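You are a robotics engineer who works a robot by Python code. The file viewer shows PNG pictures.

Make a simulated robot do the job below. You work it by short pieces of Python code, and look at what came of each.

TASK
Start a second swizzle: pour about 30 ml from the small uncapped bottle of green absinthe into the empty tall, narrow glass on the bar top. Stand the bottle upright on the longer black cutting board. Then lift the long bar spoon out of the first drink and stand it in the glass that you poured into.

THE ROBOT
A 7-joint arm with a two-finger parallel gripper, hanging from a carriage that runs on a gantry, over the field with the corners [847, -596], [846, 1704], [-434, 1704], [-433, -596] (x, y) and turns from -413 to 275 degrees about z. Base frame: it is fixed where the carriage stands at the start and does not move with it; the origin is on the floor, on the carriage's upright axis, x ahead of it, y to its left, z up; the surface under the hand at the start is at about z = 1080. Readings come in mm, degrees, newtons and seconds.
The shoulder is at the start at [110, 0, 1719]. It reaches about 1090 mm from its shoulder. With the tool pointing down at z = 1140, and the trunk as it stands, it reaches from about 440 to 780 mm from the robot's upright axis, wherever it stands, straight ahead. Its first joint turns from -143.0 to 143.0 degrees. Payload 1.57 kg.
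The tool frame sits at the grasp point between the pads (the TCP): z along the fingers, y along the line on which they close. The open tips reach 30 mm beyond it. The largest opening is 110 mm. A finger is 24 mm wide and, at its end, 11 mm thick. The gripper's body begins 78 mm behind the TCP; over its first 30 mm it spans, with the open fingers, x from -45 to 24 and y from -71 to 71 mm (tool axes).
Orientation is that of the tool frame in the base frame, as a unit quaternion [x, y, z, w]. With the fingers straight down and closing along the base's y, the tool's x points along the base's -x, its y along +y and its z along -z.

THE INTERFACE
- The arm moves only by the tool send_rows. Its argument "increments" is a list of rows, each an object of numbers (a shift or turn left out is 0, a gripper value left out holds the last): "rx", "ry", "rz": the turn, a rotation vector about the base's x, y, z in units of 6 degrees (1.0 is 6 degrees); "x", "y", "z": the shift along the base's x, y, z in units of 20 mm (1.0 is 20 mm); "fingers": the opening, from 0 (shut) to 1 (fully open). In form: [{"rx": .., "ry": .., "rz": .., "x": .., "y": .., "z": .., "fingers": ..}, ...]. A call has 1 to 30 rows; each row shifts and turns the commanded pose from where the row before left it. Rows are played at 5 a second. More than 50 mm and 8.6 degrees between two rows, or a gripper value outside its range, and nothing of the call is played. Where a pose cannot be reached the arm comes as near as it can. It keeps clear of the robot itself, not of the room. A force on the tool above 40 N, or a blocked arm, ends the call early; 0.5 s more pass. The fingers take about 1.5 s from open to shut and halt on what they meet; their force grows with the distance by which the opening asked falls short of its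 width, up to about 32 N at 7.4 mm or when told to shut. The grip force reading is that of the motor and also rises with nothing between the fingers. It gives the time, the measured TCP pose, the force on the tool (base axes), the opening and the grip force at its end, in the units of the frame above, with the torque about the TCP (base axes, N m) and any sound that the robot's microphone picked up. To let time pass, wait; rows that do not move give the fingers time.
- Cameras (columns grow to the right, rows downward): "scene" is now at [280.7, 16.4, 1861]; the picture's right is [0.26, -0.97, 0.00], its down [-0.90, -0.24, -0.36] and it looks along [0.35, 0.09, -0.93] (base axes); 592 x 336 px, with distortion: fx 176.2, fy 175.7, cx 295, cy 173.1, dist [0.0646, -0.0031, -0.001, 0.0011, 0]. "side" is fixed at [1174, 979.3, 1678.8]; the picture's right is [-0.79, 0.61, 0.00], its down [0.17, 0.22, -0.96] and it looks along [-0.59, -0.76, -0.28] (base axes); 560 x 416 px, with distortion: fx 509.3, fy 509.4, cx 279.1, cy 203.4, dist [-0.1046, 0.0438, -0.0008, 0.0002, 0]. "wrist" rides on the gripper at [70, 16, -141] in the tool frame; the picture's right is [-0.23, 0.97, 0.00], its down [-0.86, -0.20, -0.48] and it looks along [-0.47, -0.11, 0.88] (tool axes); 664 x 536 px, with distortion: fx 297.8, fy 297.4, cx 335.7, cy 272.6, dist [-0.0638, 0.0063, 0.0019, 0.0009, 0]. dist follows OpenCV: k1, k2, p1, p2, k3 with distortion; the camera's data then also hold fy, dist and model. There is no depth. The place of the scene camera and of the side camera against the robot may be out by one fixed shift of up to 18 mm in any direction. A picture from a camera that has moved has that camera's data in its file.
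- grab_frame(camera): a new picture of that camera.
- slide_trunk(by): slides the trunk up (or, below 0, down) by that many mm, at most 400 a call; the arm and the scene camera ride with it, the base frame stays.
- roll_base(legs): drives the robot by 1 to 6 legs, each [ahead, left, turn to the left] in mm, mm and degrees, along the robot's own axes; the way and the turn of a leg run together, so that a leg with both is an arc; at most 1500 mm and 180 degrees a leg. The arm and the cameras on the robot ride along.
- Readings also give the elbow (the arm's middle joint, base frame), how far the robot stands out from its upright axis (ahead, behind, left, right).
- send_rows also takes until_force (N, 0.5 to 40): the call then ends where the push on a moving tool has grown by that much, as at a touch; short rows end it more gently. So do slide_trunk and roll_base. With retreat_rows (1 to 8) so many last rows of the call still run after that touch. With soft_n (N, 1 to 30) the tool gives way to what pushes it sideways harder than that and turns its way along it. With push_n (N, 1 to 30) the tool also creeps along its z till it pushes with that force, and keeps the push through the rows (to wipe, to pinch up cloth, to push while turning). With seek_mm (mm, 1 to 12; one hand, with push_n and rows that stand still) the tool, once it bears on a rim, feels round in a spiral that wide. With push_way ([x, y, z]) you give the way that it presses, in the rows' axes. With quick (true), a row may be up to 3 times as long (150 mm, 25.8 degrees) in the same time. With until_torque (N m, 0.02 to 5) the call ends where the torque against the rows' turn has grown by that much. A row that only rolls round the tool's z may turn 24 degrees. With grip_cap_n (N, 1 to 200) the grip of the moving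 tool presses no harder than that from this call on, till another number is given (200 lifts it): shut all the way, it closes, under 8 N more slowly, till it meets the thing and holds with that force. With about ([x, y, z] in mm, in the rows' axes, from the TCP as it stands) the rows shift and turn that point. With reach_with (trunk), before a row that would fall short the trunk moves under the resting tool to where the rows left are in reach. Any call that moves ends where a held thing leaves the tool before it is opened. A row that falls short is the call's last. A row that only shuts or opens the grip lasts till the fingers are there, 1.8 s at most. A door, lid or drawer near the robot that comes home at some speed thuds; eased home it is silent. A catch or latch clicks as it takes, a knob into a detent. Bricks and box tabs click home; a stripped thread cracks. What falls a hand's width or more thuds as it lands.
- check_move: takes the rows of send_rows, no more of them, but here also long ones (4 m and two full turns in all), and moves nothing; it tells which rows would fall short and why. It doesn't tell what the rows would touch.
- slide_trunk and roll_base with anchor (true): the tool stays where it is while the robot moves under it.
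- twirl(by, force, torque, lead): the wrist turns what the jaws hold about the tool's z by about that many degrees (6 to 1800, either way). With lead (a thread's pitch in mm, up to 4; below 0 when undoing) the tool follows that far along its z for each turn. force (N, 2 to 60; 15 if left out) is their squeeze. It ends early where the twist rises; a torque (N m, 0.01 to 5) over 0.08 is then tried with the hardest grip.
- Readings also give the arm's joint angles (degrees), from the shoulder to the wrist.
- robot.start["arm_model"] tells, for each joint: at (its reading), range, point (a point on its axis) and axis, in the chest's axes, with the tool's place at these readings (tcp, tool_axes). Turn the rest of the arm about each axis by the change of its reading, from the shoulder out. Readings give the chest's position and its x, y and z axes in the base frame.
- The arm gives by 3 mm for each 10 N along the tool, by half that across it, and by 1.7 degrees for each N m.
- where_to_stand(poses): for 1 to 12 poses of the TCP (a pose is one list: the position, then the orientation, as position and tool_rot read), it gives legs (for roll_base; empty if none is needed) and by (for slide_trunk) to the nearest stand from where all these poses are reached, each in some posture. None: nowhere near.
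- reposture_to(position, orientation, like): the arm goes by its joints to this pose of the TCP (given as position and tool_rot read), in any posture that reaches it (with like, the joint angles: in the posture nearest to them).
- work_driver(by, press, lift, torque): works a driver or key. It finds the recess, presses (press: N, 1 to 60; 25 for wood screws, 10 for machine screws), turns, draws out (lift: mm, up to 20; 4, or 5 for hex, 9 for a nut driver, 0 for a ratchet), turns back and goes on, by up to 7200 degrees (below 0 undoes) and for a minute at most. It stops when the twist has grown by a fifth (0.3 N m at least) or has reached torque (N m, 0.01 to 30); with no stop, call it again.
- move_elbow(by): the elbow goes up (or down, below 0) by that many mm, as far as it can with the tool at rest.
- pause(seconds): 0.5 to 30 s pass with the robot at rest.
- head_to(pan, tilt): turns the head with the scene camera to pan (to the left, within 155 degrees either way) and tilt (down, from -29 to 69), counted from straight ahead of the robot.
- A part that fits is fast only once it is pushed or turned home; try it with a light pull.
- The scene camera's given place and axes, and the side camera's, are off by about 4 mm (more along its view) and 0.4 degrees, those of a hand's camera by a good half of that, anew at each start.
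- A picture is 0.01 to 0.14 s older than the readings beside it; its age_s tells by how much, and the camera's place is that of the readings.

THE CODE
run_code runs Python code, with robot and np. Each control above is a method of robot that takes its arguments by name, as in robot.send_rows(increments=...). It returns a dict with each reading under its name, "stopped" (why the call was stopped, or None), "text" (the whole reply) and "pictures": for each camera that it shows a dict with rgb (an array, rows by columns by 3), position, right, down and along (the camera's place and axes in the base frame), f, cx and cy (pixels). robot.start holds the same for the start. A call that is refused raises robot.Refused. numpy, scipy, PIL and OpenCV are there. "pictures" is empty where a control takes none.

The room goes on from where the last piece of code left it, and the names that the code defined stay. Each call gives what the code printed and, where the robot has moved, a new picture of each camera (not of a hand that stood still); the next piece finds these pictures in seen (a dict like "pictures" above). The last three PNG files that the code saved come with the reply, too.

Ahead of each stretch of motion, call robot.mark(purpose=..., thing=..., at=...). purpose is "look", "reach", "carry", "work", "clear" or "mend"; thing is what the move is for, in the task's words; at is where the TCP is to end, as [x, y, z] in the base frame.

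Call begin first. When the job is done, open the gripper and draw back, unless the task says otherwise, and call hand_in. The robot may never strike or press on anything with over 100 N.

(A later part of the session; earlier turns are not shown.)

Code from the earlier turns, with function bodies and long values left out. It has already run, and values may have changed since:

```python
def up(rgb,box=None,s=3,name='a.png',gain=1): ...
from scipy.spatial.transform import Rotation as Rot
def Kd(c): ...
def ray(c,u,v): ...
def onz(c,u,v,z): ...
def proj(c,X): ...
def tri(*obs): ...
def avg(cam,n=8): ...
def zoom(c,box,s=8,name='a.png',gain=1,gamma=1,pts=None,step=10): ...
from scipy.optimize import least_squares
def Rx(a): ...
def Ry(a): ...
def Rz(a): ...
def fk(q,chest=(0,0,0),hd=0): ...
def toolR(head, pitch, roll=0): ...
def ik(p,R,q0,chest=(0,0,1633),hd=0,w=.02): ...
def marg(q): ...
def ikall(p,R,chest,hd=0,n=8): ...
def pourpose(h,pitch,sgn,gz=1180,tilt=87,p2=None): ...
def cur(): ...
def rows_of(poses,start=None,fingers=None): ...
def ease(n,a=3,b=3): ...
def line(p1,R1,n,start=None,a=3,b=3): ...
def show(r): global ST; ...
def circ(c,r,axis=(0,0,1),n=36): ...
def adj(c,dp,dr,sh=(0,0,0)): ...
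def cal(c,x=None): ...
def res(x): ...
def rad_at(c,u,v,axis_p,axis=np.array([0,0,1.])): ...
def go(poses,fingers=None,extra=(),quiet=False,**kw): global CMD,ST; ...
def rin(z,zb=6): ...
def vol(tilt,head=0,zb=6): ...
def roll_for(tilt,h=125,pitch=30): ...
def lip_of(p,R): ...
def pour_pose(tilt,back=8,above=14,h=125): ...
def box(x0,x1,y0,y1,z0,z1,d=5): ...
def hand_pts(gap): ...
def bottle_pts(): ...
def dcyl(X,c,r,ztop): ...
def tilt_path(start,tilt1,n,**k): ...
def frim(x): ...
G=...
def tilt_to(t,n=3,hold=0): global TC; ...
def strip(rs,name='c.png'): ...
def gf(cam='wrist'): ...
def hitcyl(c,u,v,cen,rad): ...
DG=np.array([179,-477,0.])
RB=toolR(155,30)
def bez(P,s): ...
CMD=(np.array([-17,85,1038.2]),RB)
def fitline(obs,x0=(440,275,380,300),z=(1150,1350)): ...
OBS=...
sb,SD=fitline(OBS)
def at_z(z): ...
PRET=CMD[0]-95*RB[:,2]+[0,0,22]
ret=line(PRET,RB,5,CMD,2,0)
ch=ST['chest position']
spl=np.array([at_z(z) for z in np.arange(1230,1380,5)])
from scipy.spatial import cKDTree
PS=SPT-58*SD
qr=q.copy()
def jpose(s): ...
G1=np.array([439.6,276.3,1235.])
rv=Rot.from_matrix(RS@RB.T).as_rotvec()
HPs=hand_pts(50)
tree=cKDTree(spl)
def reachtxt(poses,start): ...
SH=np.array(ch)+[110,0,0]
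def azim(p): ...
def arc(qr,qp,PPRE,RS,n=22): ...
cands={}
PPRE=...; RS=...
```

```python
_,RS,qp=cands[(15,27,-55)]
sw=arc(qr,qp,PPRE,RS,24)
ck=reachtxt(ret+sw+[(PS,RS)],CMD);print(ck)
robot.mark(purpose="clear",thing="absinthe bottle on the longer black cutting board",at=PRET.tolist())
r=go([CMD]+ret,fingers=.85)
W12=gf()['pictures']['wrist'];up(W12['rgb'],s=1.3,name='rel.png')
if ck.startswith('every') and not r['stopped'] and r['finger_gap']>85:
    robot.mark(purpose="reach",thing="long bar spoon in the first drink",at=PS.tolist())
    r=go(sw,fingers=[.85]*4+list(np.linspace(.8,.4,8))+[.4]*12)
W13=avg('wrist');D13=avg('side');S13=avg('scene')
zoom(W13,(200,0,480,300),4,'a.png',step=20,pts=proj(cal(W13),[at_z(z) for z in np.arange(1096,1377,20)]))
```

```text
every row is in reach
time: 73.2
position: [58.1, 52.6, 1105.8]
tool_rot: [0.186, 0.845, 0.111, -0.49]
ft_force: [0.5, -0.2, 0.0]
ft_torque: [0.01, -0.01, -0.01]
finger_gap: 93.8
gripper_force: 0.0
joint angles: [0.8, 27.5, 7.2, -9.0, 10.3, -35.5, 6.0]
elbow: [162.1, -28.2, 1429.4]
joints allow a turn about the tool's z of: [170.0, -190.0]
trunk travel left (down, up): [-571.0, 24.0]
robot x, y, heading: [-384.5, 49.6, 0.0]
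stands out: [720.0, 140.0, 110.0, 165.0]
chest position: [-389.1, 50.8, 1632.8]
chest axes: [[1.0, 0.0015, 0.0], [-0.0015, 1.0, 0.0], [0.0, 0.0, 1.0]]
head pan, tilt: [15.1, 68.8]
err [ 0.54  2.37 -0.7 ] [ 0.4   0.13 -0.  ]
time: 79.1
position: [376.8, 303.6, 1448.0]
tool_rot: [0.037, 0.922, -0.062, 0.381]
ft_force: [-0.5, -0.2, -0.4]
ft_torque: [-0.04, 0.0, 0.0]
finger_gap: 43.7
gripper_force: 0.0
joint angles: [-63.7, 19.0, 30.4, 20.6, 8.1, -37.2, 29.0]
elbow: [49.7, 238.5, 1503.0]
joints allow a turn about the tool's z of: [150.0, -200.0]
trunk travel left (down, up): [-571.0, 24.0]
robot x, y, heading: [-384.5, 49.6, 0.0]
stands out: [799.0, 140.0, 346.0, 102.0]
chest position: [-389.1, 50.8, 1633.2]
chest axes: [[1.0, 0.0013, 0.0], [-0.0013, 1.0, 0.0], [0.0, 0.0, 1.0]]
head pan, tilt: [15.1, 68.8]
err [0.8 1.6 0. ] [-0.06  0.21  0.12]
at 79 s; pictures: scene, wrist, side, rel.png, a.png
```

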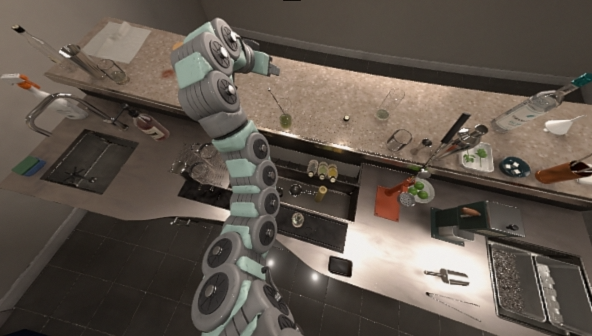

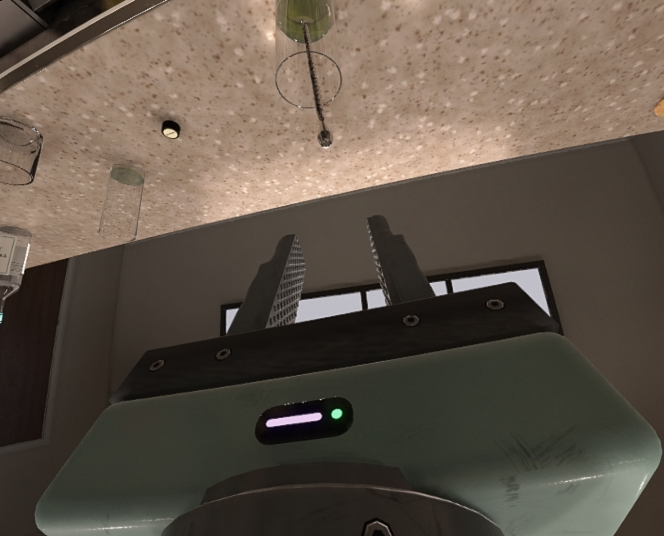

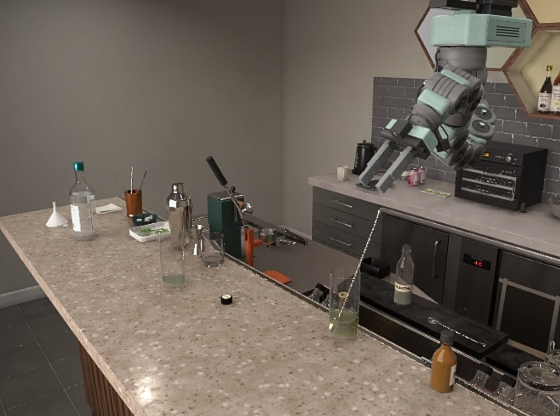

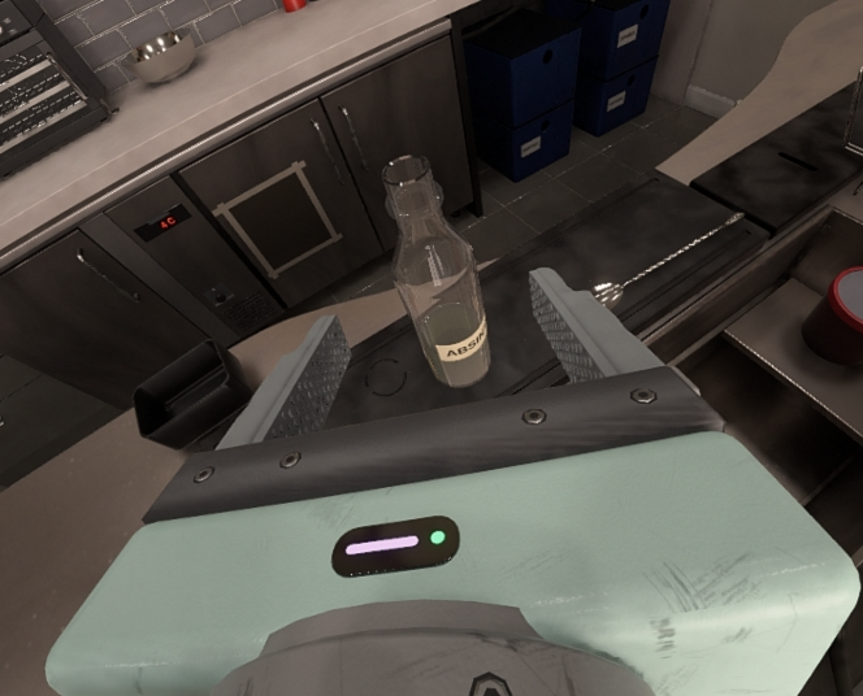

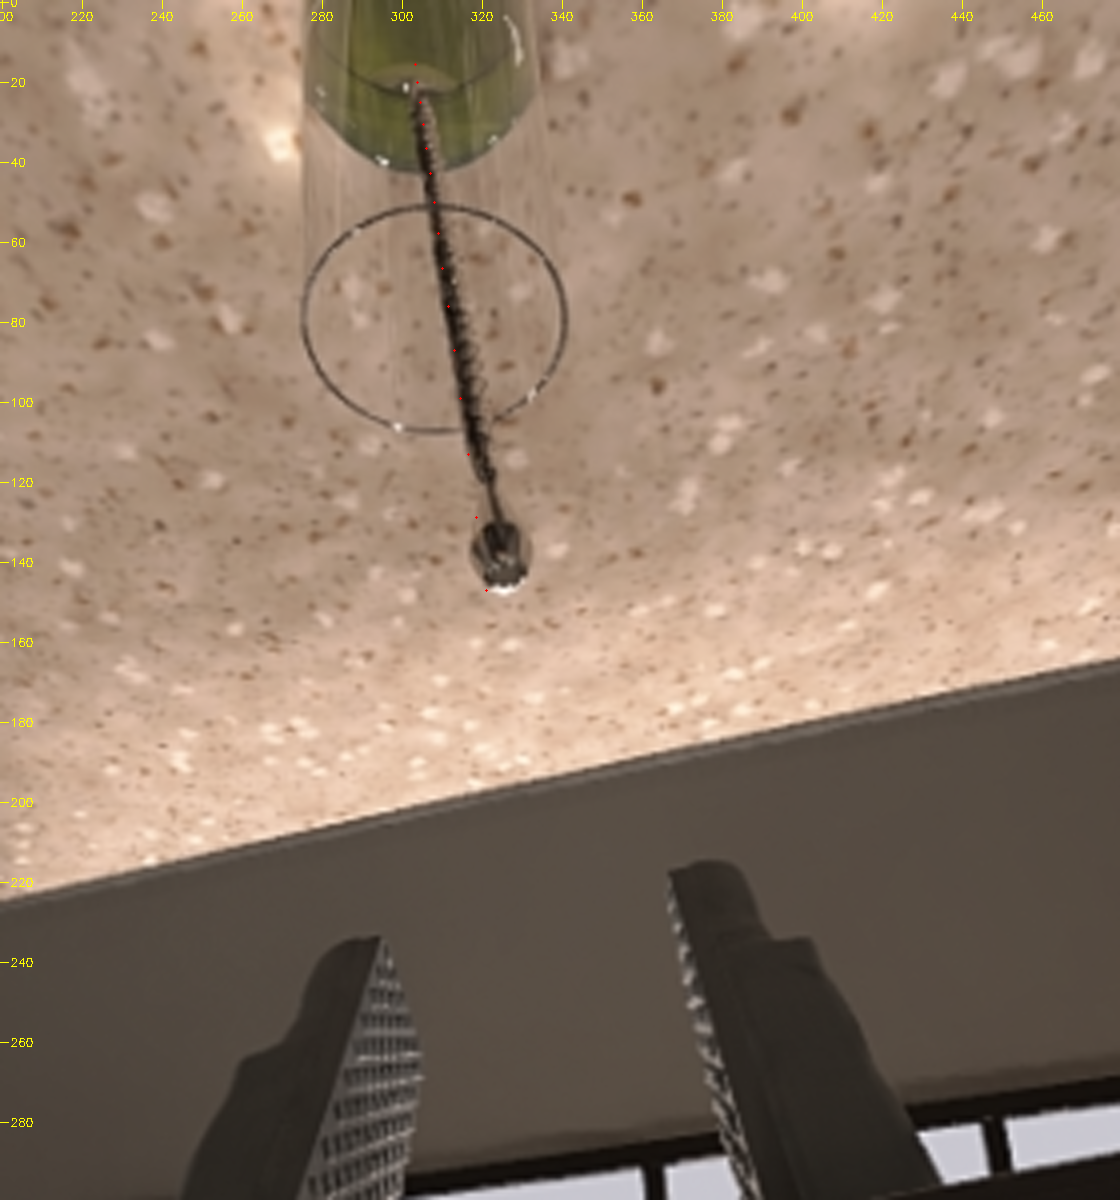

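```python
p,R=cur();print(proj(cal(W13),[p+R@[12,-21.85,30],p+R@[12,21.85,30]]))
o13=(cal(W13),[(305,25),(315.5,85),(322.7,124),(325,138)])
sb,SD=fitline(OBS+[o13,o13]);SPT=at_z(1375);PS=SPT-56*SD;print(SD,SPT,PS)
print('drink rim',[onz(cal(W13),u,v,1236).round(1) for u,v in((308,50.5),(308,107.5),(275.3,79),(341,79))])
r=go(line(PS-[.5,1.5,0],RS,9,CMD,2,3),fingers=[.4]*5+[.35,.3,.25,.25])
W14=avg('wrist');D14=avg('side');p,R=cur()
zoom(W14,(220,0,460,340),3.5,'a.png',step=20,gamma=.75,pts=proj(cal(W14),[p+SD*s for s in np.arange(-240,60,20)]))
zoom(D14,(320,160,440,345),6,'b.png')
```

```text
[[295.43 233.24]
 [364.75 218.05]]
res [ 1.7 -0.  -1.4 -2.   1.6  0.1  0.3 -0.9  0.4  0.4  2.4  1.4  0.1  0.4  0.7  0.6  0.1  0.4  0.7  0.6]
[-0.31  0.13  0.94] [ 369.42  305.8  1375.  ] [ 386.58  298.71 1322.17]
drink rim [array([ 408. ,  287.3, 1236. ]), array([ 468.4,  265.1, 1236. ]), array([ 424.5,  247.7, 1236. ]), array([ 446. ,  307.8, 1236. ])]
time: 81.3
position: [386.1, 298.8, 1322.2]
tool_rot: [0.036, 0.923, -0.06, 0.379]
ft_force: [-0.3, -0.5, -0.4]
ft_torque: [-0.02, 0.01, 0.0]
finger_gap: 28.2
gripper_force: 0.0
joint angles: [-58.6, 14.3, 27.0, 20.6, 9.5, -33.4, 38.0]
elbow: [46.0, 209.2, 1417.7]
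joints allow a turn about the tool's z of: [150.0, -210.0]
trunk travel left (down, up): [-571.0, 24.0]
robot x, y, heading: [-384.5, 49.6, 0.0]
stands out: [807.0, 140.0, 343.0, 104.0]
chest position: [-389.1, 50.8, 1633.2]
chest axes: [[1.0, 0.0014, 0.0], [-0.0014, 1.0, 0.0], [0.0, 0.0, 1.0]]
head pan, tilt: [15.1, 68.8]
err [0.02 1.59 0.03] [0.13 0.46 0.31]
at 81 s; pictures: scene, wrist, side, a.png, b.png
```

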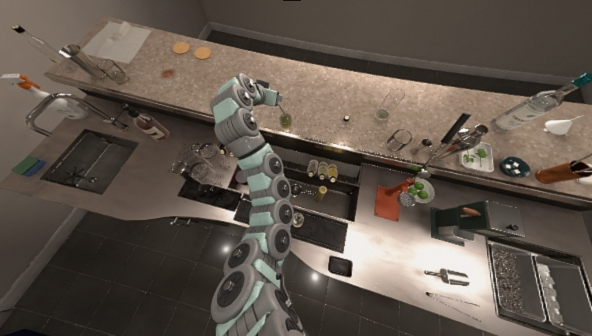

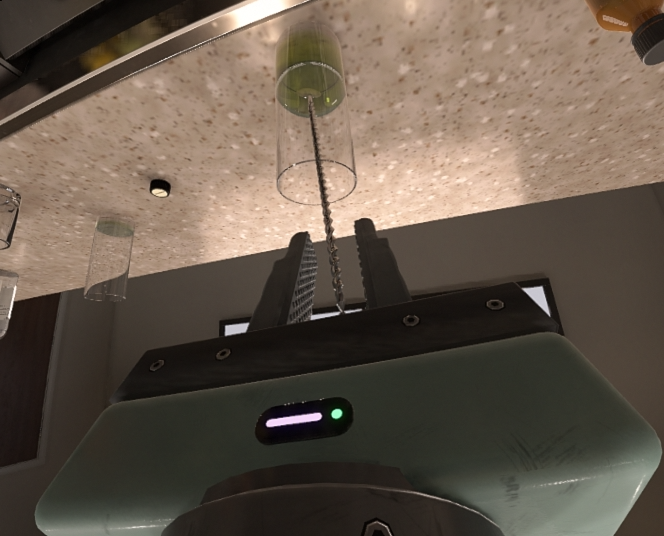

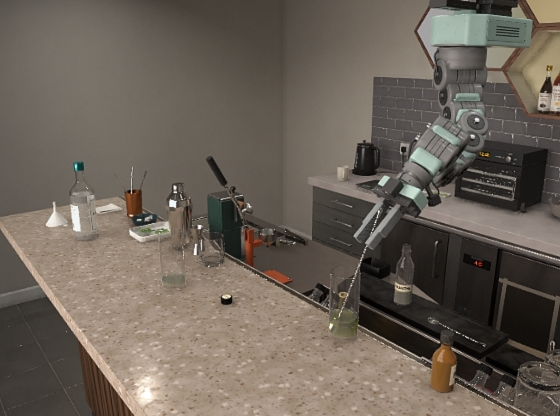

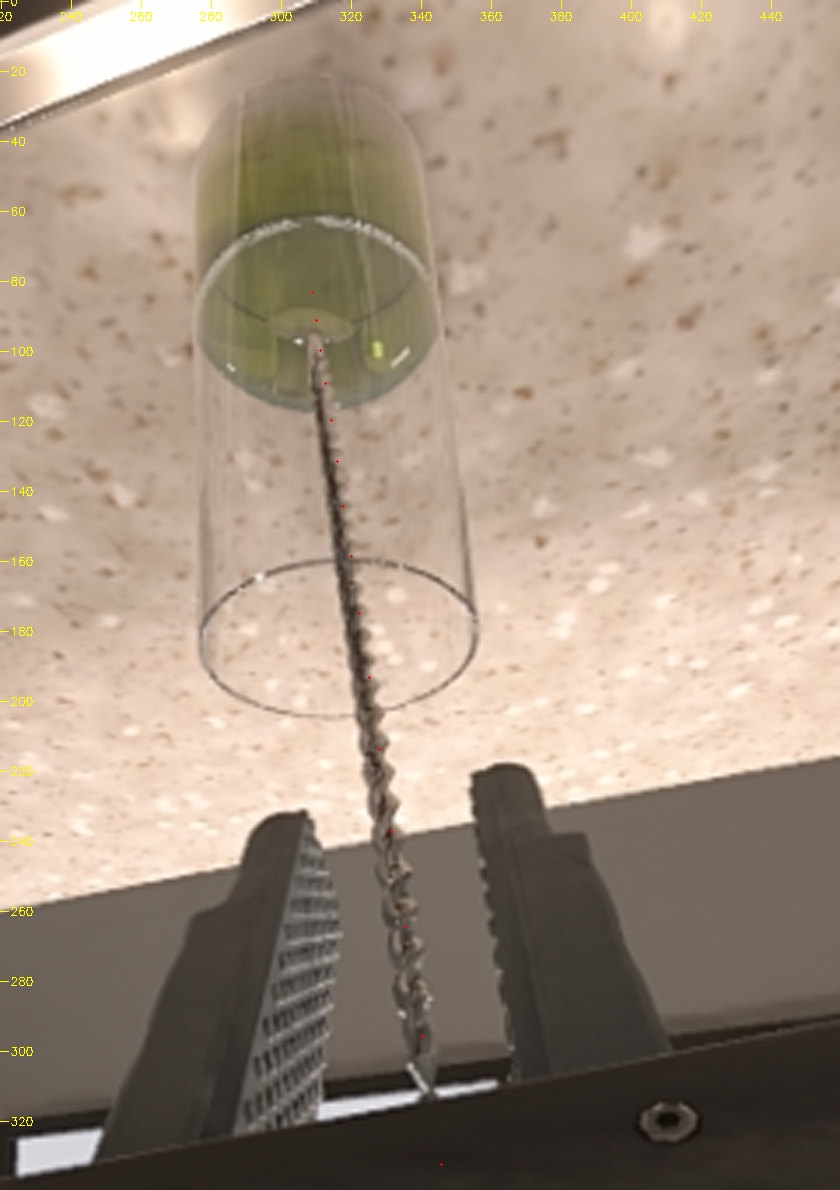

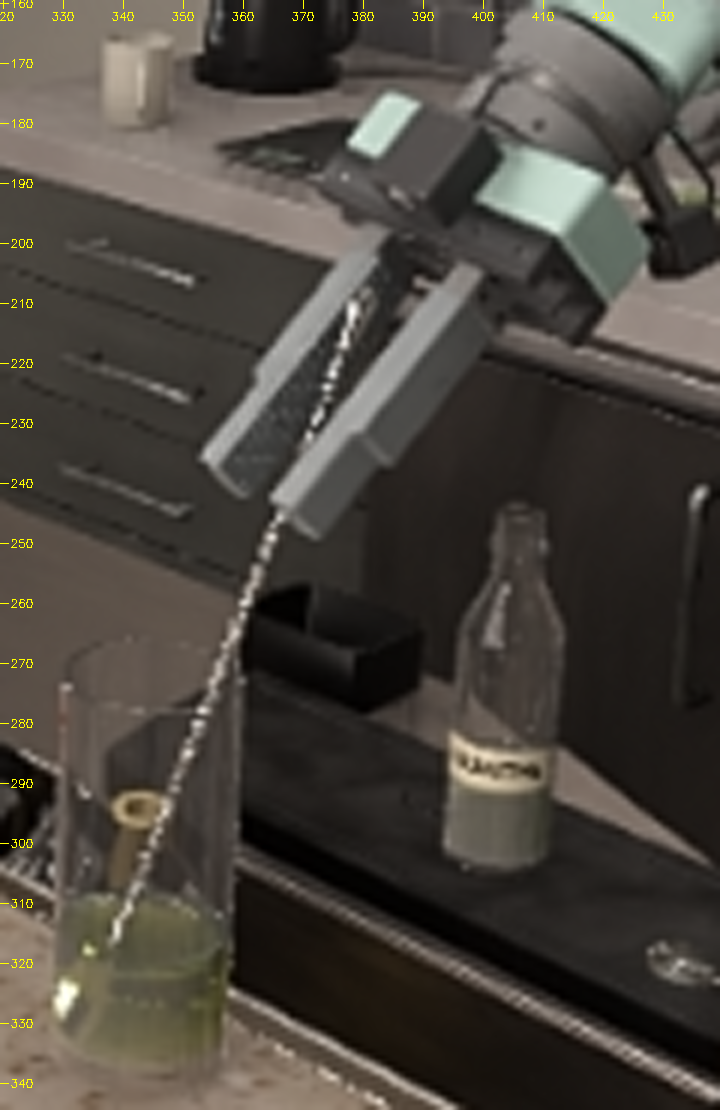

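```python
r=go([CMD,CMD],fingers=0.0)
W15=avg('wrist');D15=avg('side');p,R=cur()
zoom(W15,(220,0,460,340),3,'a.png',step=20,gamma=.75)
c=cal(W15)
zoom(W15,(70,205,150,315),8,'b.png',pts=np.vstack([proj(c,circ(G,32)),proj(c,circ([G[0],G[1],1102],31))]))
def rimfit(obs,x0):
    f=lambda x:[np.linalg.norm(onz(c,u,v,x[2])[:2]-x[:2])-x[3] for c,pts in obs for u,v in pts]
    s=least_squares(f,x0);print(s.x,np.round(s.fun,1));return s.x
g1=rimfit([(cal(W13),[(308,50.5),(308,107.5),(275.3,79),(341,79)]),(cal(W14),[(316,159.5),(316,204.5),(277,184),(356,179)])],[439,276,1236,32])
```

```text
time: 82.5
position: [386.2, 298.7, 1322.2]
tool_rot: [0.036, 0.923, -0.06, 0.379]
ft_force: [1.0, -0.6, 0.4]
mean force: [-0.05, -0.49, 0.11]
ft_torque: [0.0, -0.04, 0.01]
finger_gap: 4.2
gripper_force: 32.2
joint angles: [-58.6, 14.3, 27.0, 20.6, 9.4, -33.4, 38.1]
elbow: [46.0, 209.2, 1417.7]
joints allow a turn about the tool's z of: [150.0, -210.0]
trunk travel left (down, up): [-571.0, 24.0]
robot x, y, heading: [-384.5, 49.6, 0.0]
stands out: [806.0, 140.0, 343.0, 104.0]
chest position: [-389.1, 50.8, 1633.2]
chest axes: [[1.0, 0.0014, 0.0], [-0.0014, 1.0, 0.0], [0.0, 0.0, 1.0]]
head pan, tilt: [15.1, 68.8]
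err [0.12 1.49 0.03] [0.13 0.46 0.31]
[ 440.23  275.78 1233.6    32.31] [ 0.2  0.1 -0.2  0.3 -0.1 -0.1  0.1 -0.4]
at 83 s; pictures: scene, wrist, side, a.png, b.png
```

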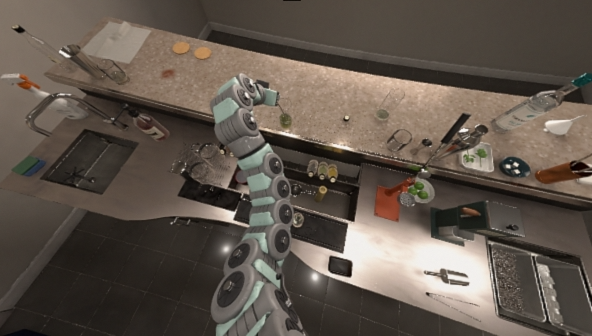

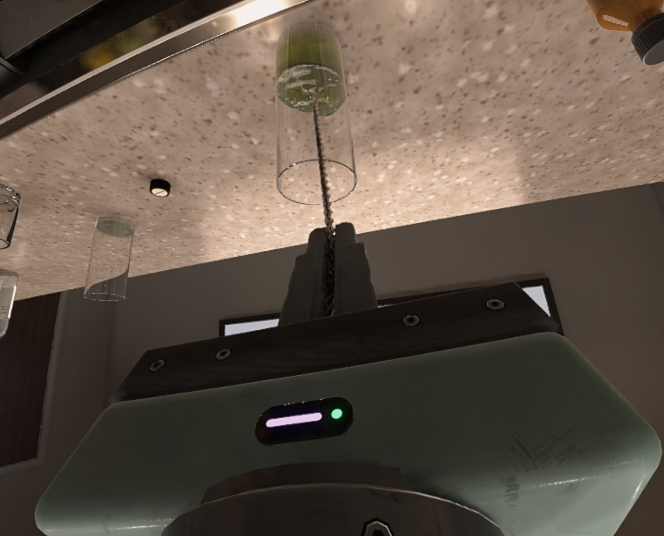

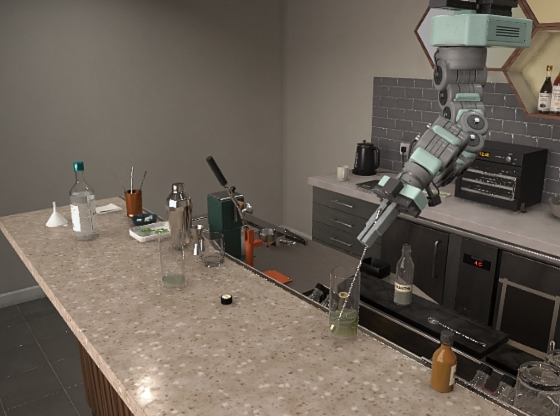

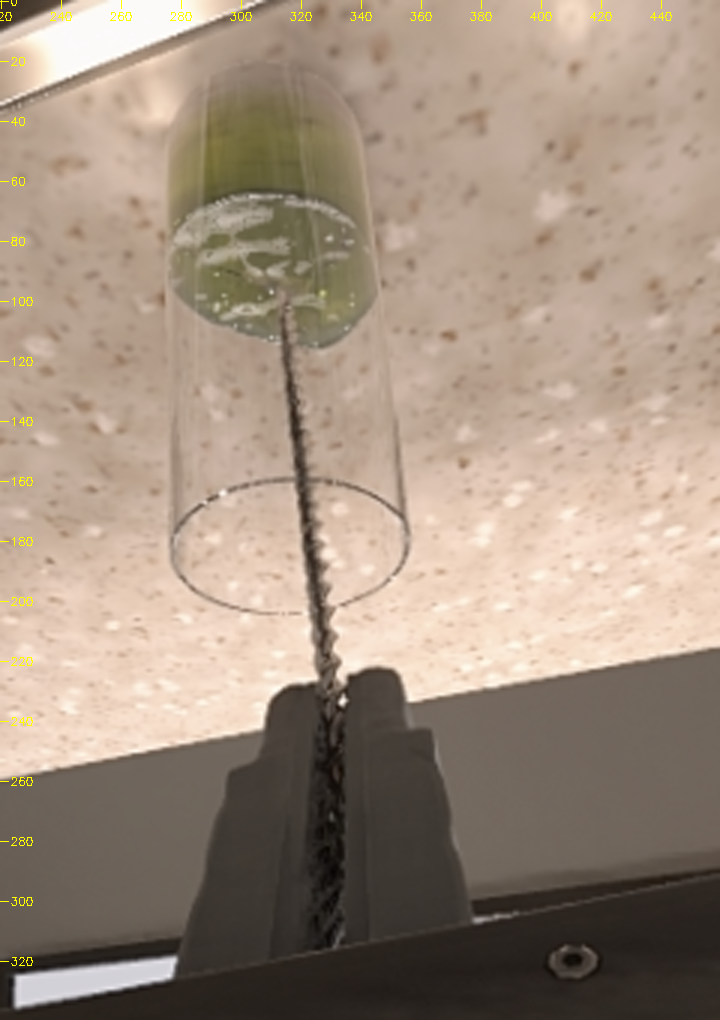

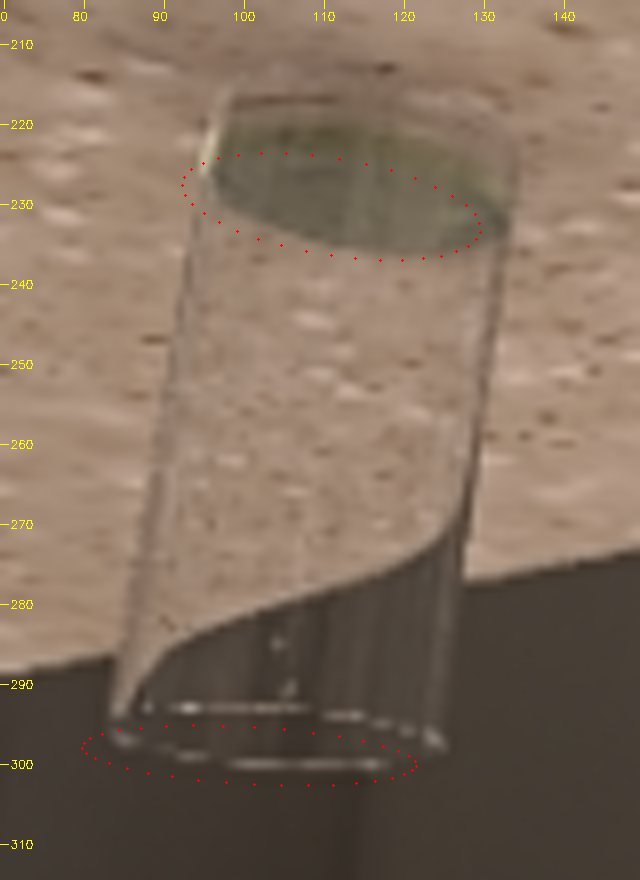

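```python
CG=CMD[0].copy();pG,RGs=cur()
UP=np.array([-25,7,175.])
DG=np.r_[G[:2]-g1[:2],0];print(DG)
lf=line(CG+UP,RS,12,CMD,3,3)
cr=line(CG+UP+DG,RS,16,lf[-1],4,4)
ck=reachtxt(lf+cr+[(CG+DG+[5,0,-5],RS)],CMD);print(ck)
robot.mark(purpose="carry",thing="long bar spoon to the glass poured into",at=(pG+DG).tolist())
if ck.startswith('every'):
    r=go(lf)
    W16=avg('wrist');D16=avg('side')
    zoom(W16,(220,0,460,340),3,'a.png',step=20,gamma=.75)
    zoom(D16,(310,120,430,345),5,'b.png')
```

```text
[ 179.1 -476.1    0. ]
every row is in reach
time: 85.3
position: [361.4, 307.1, 1496.8]
tool_rot: [0.035, 0.923, -0.059, 0.377]
ft_force: [0.2, 0.4, -0.2]
ft_torque: [-0.01, -0.05, -0.03]
finger_gap: 4.2
gripper_force: 31.9
joint angles: [-65.3, 21.0, 30.5, 21.0, 4.9, -39.2, 24.7]
elbow: [45.5, 254.7, 1537.1]
joints allow a turn about the tool's z of: [140.0, -190.0]
trunk travel left (down, up): [-571.0, 24.0]
robot x, y, heading: [-384.5, 49.6, 0.0]
stands out: [781.0, 140.0, 346.0, 101.0]
chest position: [-389.1, 50.8, 1633.5]
chest axes: [[1.0, 0.0014, -0.0001], [-0.0014, 1.0, 0.0], [0.0001, 0.0, 1.0]]
head pan, tilt: [15.1, 68.8]
err [ 0.32  2.89 -0.37] [0.2  0.68 0.44]
at 85 s; pictures: scene, wrist, side, a.png, b.png
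```

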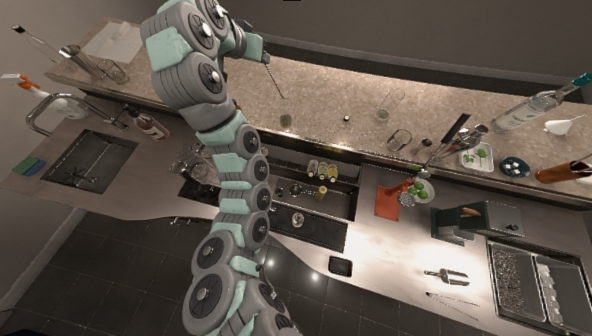

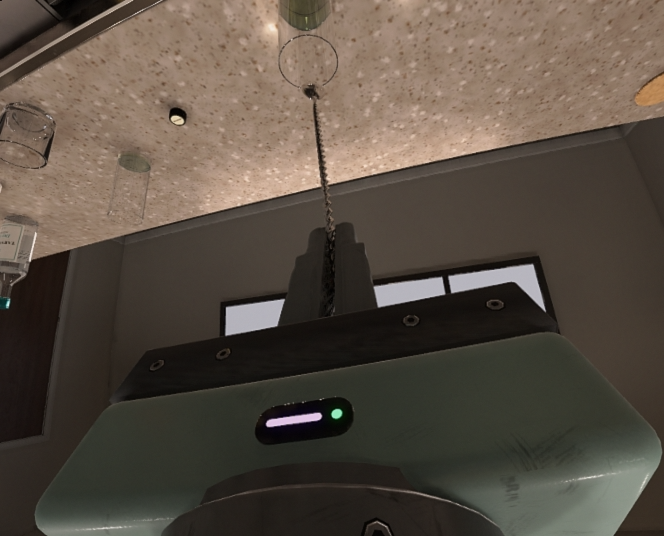

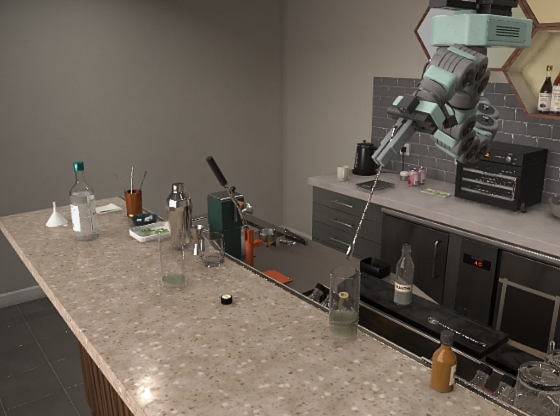

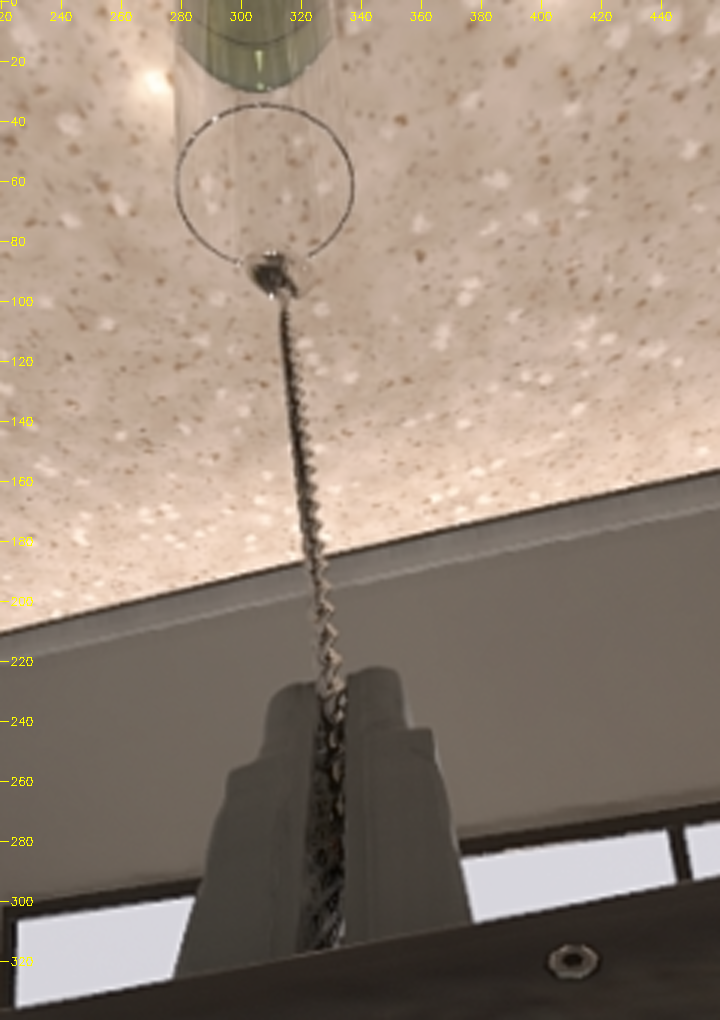

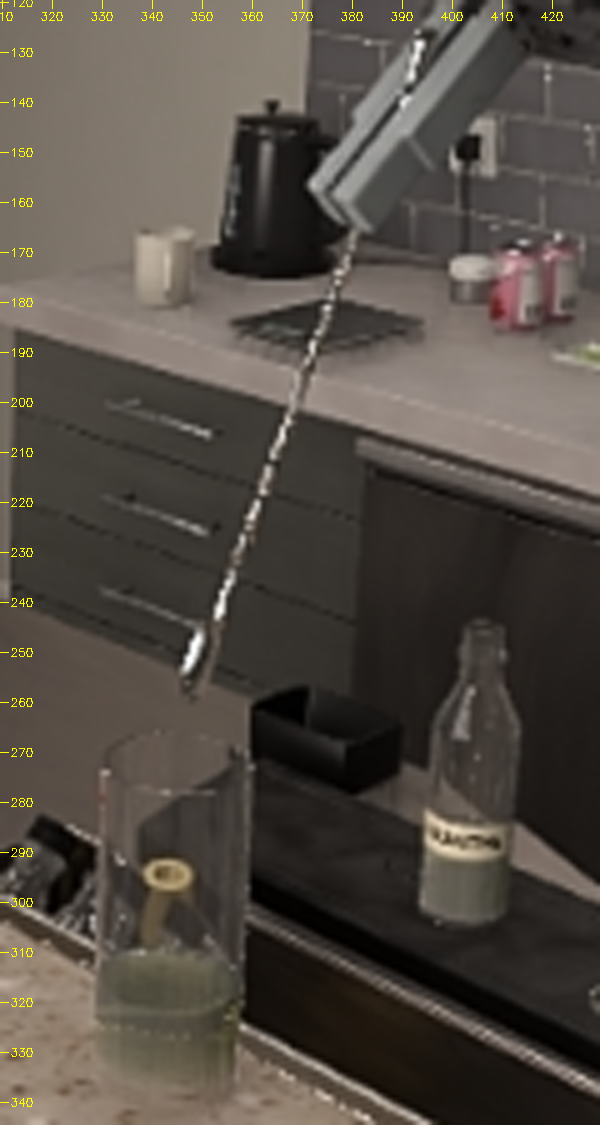

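```python
p,R=cur()
tip,e=tri((cal(D16),347.3,259),(cal(W16),311,88));print('tip',tip,e);TIP_T=R.T@(tip-p);print(TIP_T)
r=go(line(CG+UP+DG+[6,-1,0],RS,18,CMD,4,4))
W17=avg('wrist');D17=avg('side');p,R=cur();print('tip',p+R@TIP_T)
zoom(W17,(240,0,400,160),6,'a.png',step=10,gamma=.85,pts=proj(cal(W17),circ([G[0],G[1],1233.6],32.3)))
zoom(D17,(130,100,260,305),5,'b.png')
```

```text
tip [ 439.5  279.2 1268.8] [2.6, 2.6]
[103.57  -0.27 219.4 ]
time: 89.4
position: [545.9, -170.4, 1496.9]
tool_rot: [0.036, 0.923, -0.06, 0.378]
ft_force: [-0.1, 0.1, -1.1]
ft_torque: [0.02, 0.0, 0.02]
finger_gap: 4.2
gripper_force: 32.4
joint angles: [-9.2, 32.1, 17.4, 5.4, 7.8, -24.3, -21.7]
elbow: [167.1, -44.9, 1625.8]
joints allow a turn about the tool's z of: [190.0, -170.0]
trunk travel left (down, up): [-571.0, 24.0]
robot x, y, heading: [-384.5, 49.6, 0.0]
stands out: [965.0, 140.0, 110.0, 269.0]
chest position: [-389.8, 51.6, 1637.5]
chest axes: [[1.0, 0.0014, -0.0001], [-0.0014, 1.0, 0.0], [0.0001, 0.0, 1.0]]
head pan, tilt: [15.1, 68.8]
err [-0.28  2.49 -0.27] [0.13 0.57 0.3 ]
tip [ 624.36 -198.76 1269.08]
at 89 s; pictures: scene, wrist, side, a.png, b.png
```

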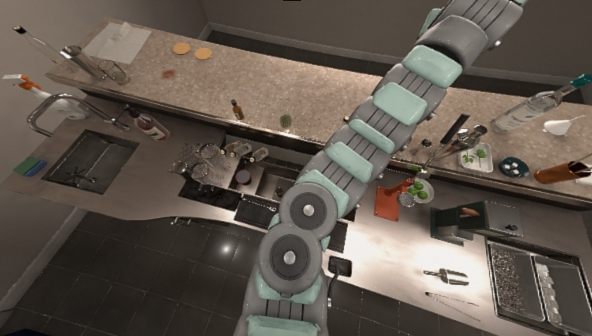

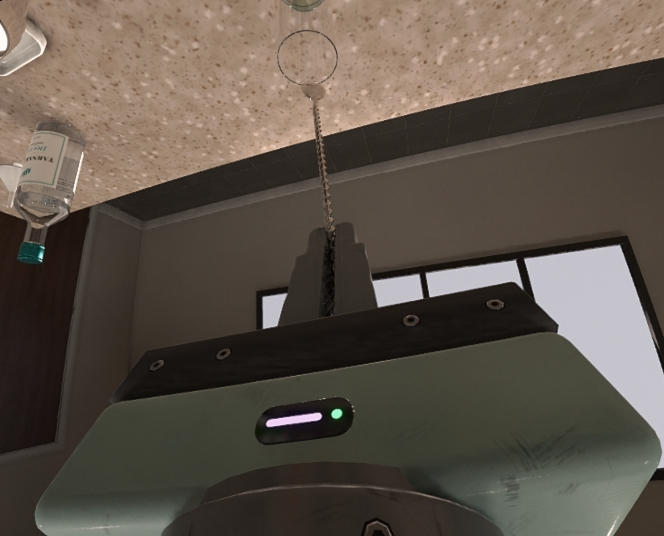

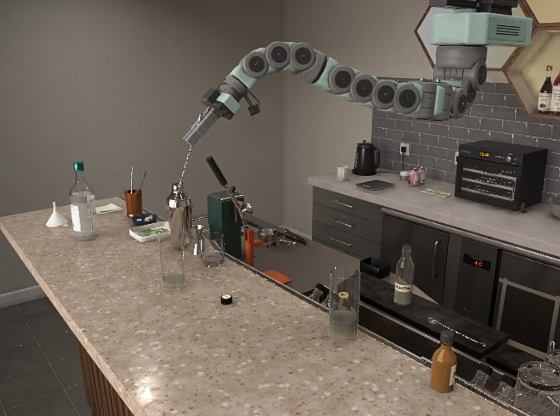

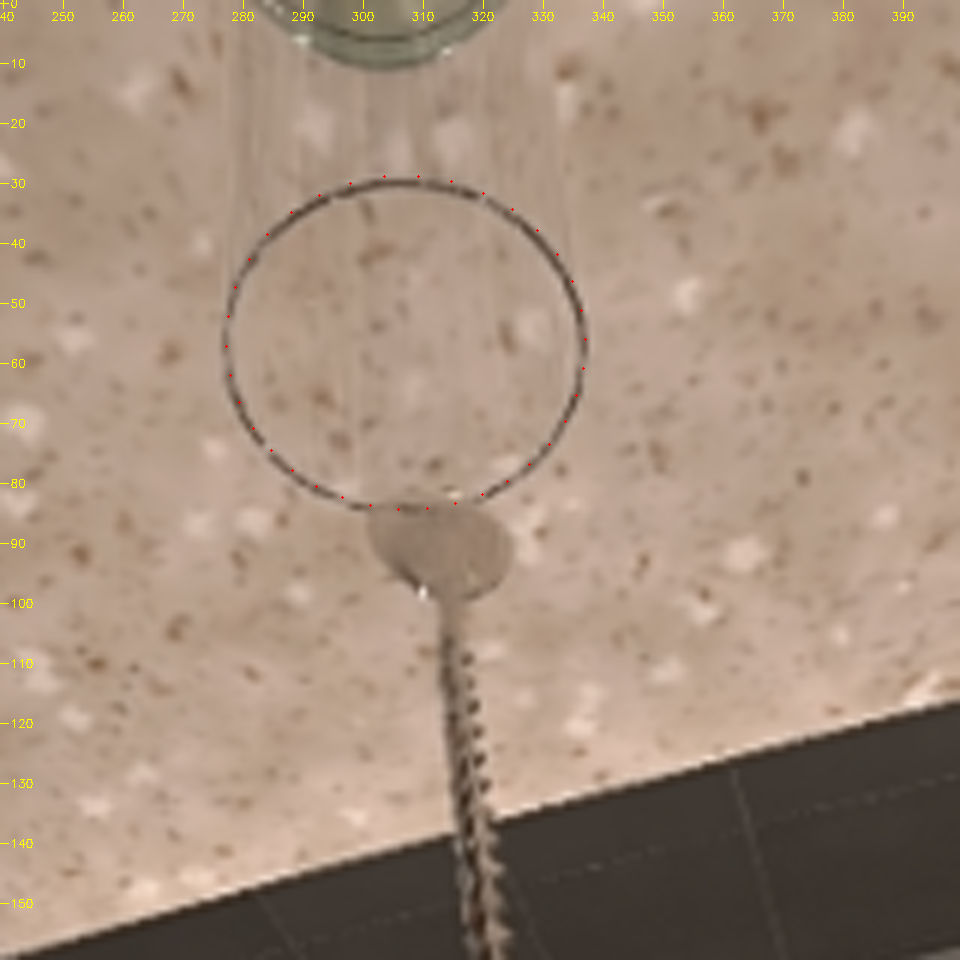

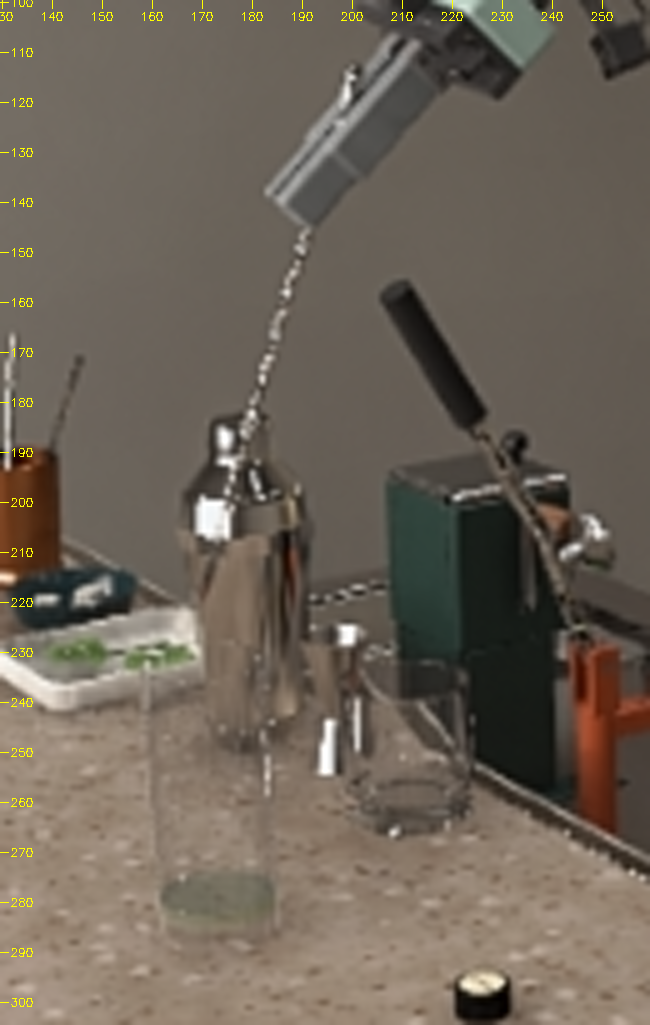

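```python
c=cal(W17);za,zb=hitcyl(c,303,6.3,G,31.3)[2],hitcyl(c,303,11.3,G,31.3)[2];print('depth',za,zb,(zb-za)*np.pi*31**2/1000)
PE=CG+DG+[.3,-1,0]
dn=line(PE+UP*8/175,RS,13,CMD,2,5)
ck=reachtxt(dn+[(PE-[0,0,2],RS)],CMD);print(ck)
r=go(dn)
W18=gf()['pictures']['wrist']
if not r['stopped'] and np.linalg.norm(r['ft_force'])<3:
    r=go(line(PE-[0,0,.5],RS,5,CMD,0,1),until_force=2.0)
    r=robot.pause(seconds=.8);show(r);print(cur()[0]-(pG+DG))
W19=avg('wrist');D19=avg('side')
up(np.hstack([w['rgb'][0:260,250:390] for w in (W15,W18,W19)]),s=3.5,name='a.png',gain=1.2)
zoom(D19,(130,150,240,305),6,'b.png')
```

```text
depth 1086.476292972234 1097.5171274700194 33.33305817038154
every row is in reach
time: 92.3
position: [563.5, -177.4, 1330.2]
tool_rot: [0.036, 0.923, -0.06, 0.378]
ft_force: [0.6, -0.2, -0.6]
ft_torque: [-0.02, 0.01, -0.02]
finger_gap: 4.2
gripper_force: 32.1
joint angles: [-3.1, 29.2, 13.5, 1.1, 13.1, -16.1, -23.8]
elbow: [174.6, -55.2, 1539.1]
joints allow a turn about the tool's z of: [190.0, -160.0]
trunk travel left (down, up): [-571.0, 24.0]
robot x, y, heading: [-384.5, 49.6, 0.0]
stands out: [983.0, 140.0, 110.0, 276.0]
chest position: [-389.7, 51.6, 1637.4]
chest axes: [[1.0, 0.0014, 0.0], [-0.0014, 1.0, 0.0], [0.0, 0.0, 1.0]]
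head pan, tilt: [15.1, 68.8]
err [-0.84  2.17  0.03] [0.13 0.57 0.3 ]
time: 94.0
position: [564.4, -178.2, 1322.5]
tool_rot: [0.037, 0.923, -0.061, 0.379]
ft_force: [0.3, 0.3, 0.4]
ft_torque: [-0.03, -0.11, 0.02]
finger_gap: 4.2
gripper_force: 32.2
joint angles: [-1.7, 29.3, 12.6, 0.5, 13.0, -15.4, -23.9]
elbow: [175.7, -61.3, 1535.6]
joints allow a turn about the tool's z of: [190.0, -160.0]
trunk travel left (down, up): [-575.0, 20.0]
robot x, y, heading: [-384.5, 49.6, 0.0]
stands out: [985.0, 140.0, 110.0, 277.0]
chest position: [-389.6, 51.6, 1637.4]
chest axes: [[1.0, 0.0014, 0.0001], [-0.0014, 1.0, 0.0], [-0.0001, 0.0, 1.0]]
head pan, tilt: [15.1, 68.8]
stopped in row 5: the force on the tool changed by as much as was asked; the commanded pose now lies on the row's line, as far along as the tool got
err [0. 0. 0.] [0. 0. 0.]
time: 94.8
position: [564.4, -177.9, 1322.6]
tool_rot: [0.036, 0.923, -0.06, 0.379]
ft_force: [0.2, 0.5, 0.7]
mean force: [0.14, 0.01, 0.72]
ft_torque: [-0.05, -0.04, 0.06]
finger_gap: 4.2
gripper_force: 31.9
joint angles: [-1.7, 29.3, 12.6, 0.5, 12.8, -15.3, -23.8]
elbow: [175.6, -60.1, 1532.4]
trunk travel left (down, up): [-575.0, 20.0]
robot x, y, heading: [-384.5, 49.6, 0.0]
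stands out: [985.0, 140.0, 110.0, 276.0]
chest position: [-389.6, 51.6, 1637.4]
chest axes: [[1.0, 0.0014, 0.0001], [-0.0014, 1.0, 0.0], [-0.0001, 0.0, 1.0]]
head pan, tilt: [15.1, 68.8]
[-0.9 -0.5  0.4]
at 95 s; pictures: scene, wrist, side, a.png, b.png
```

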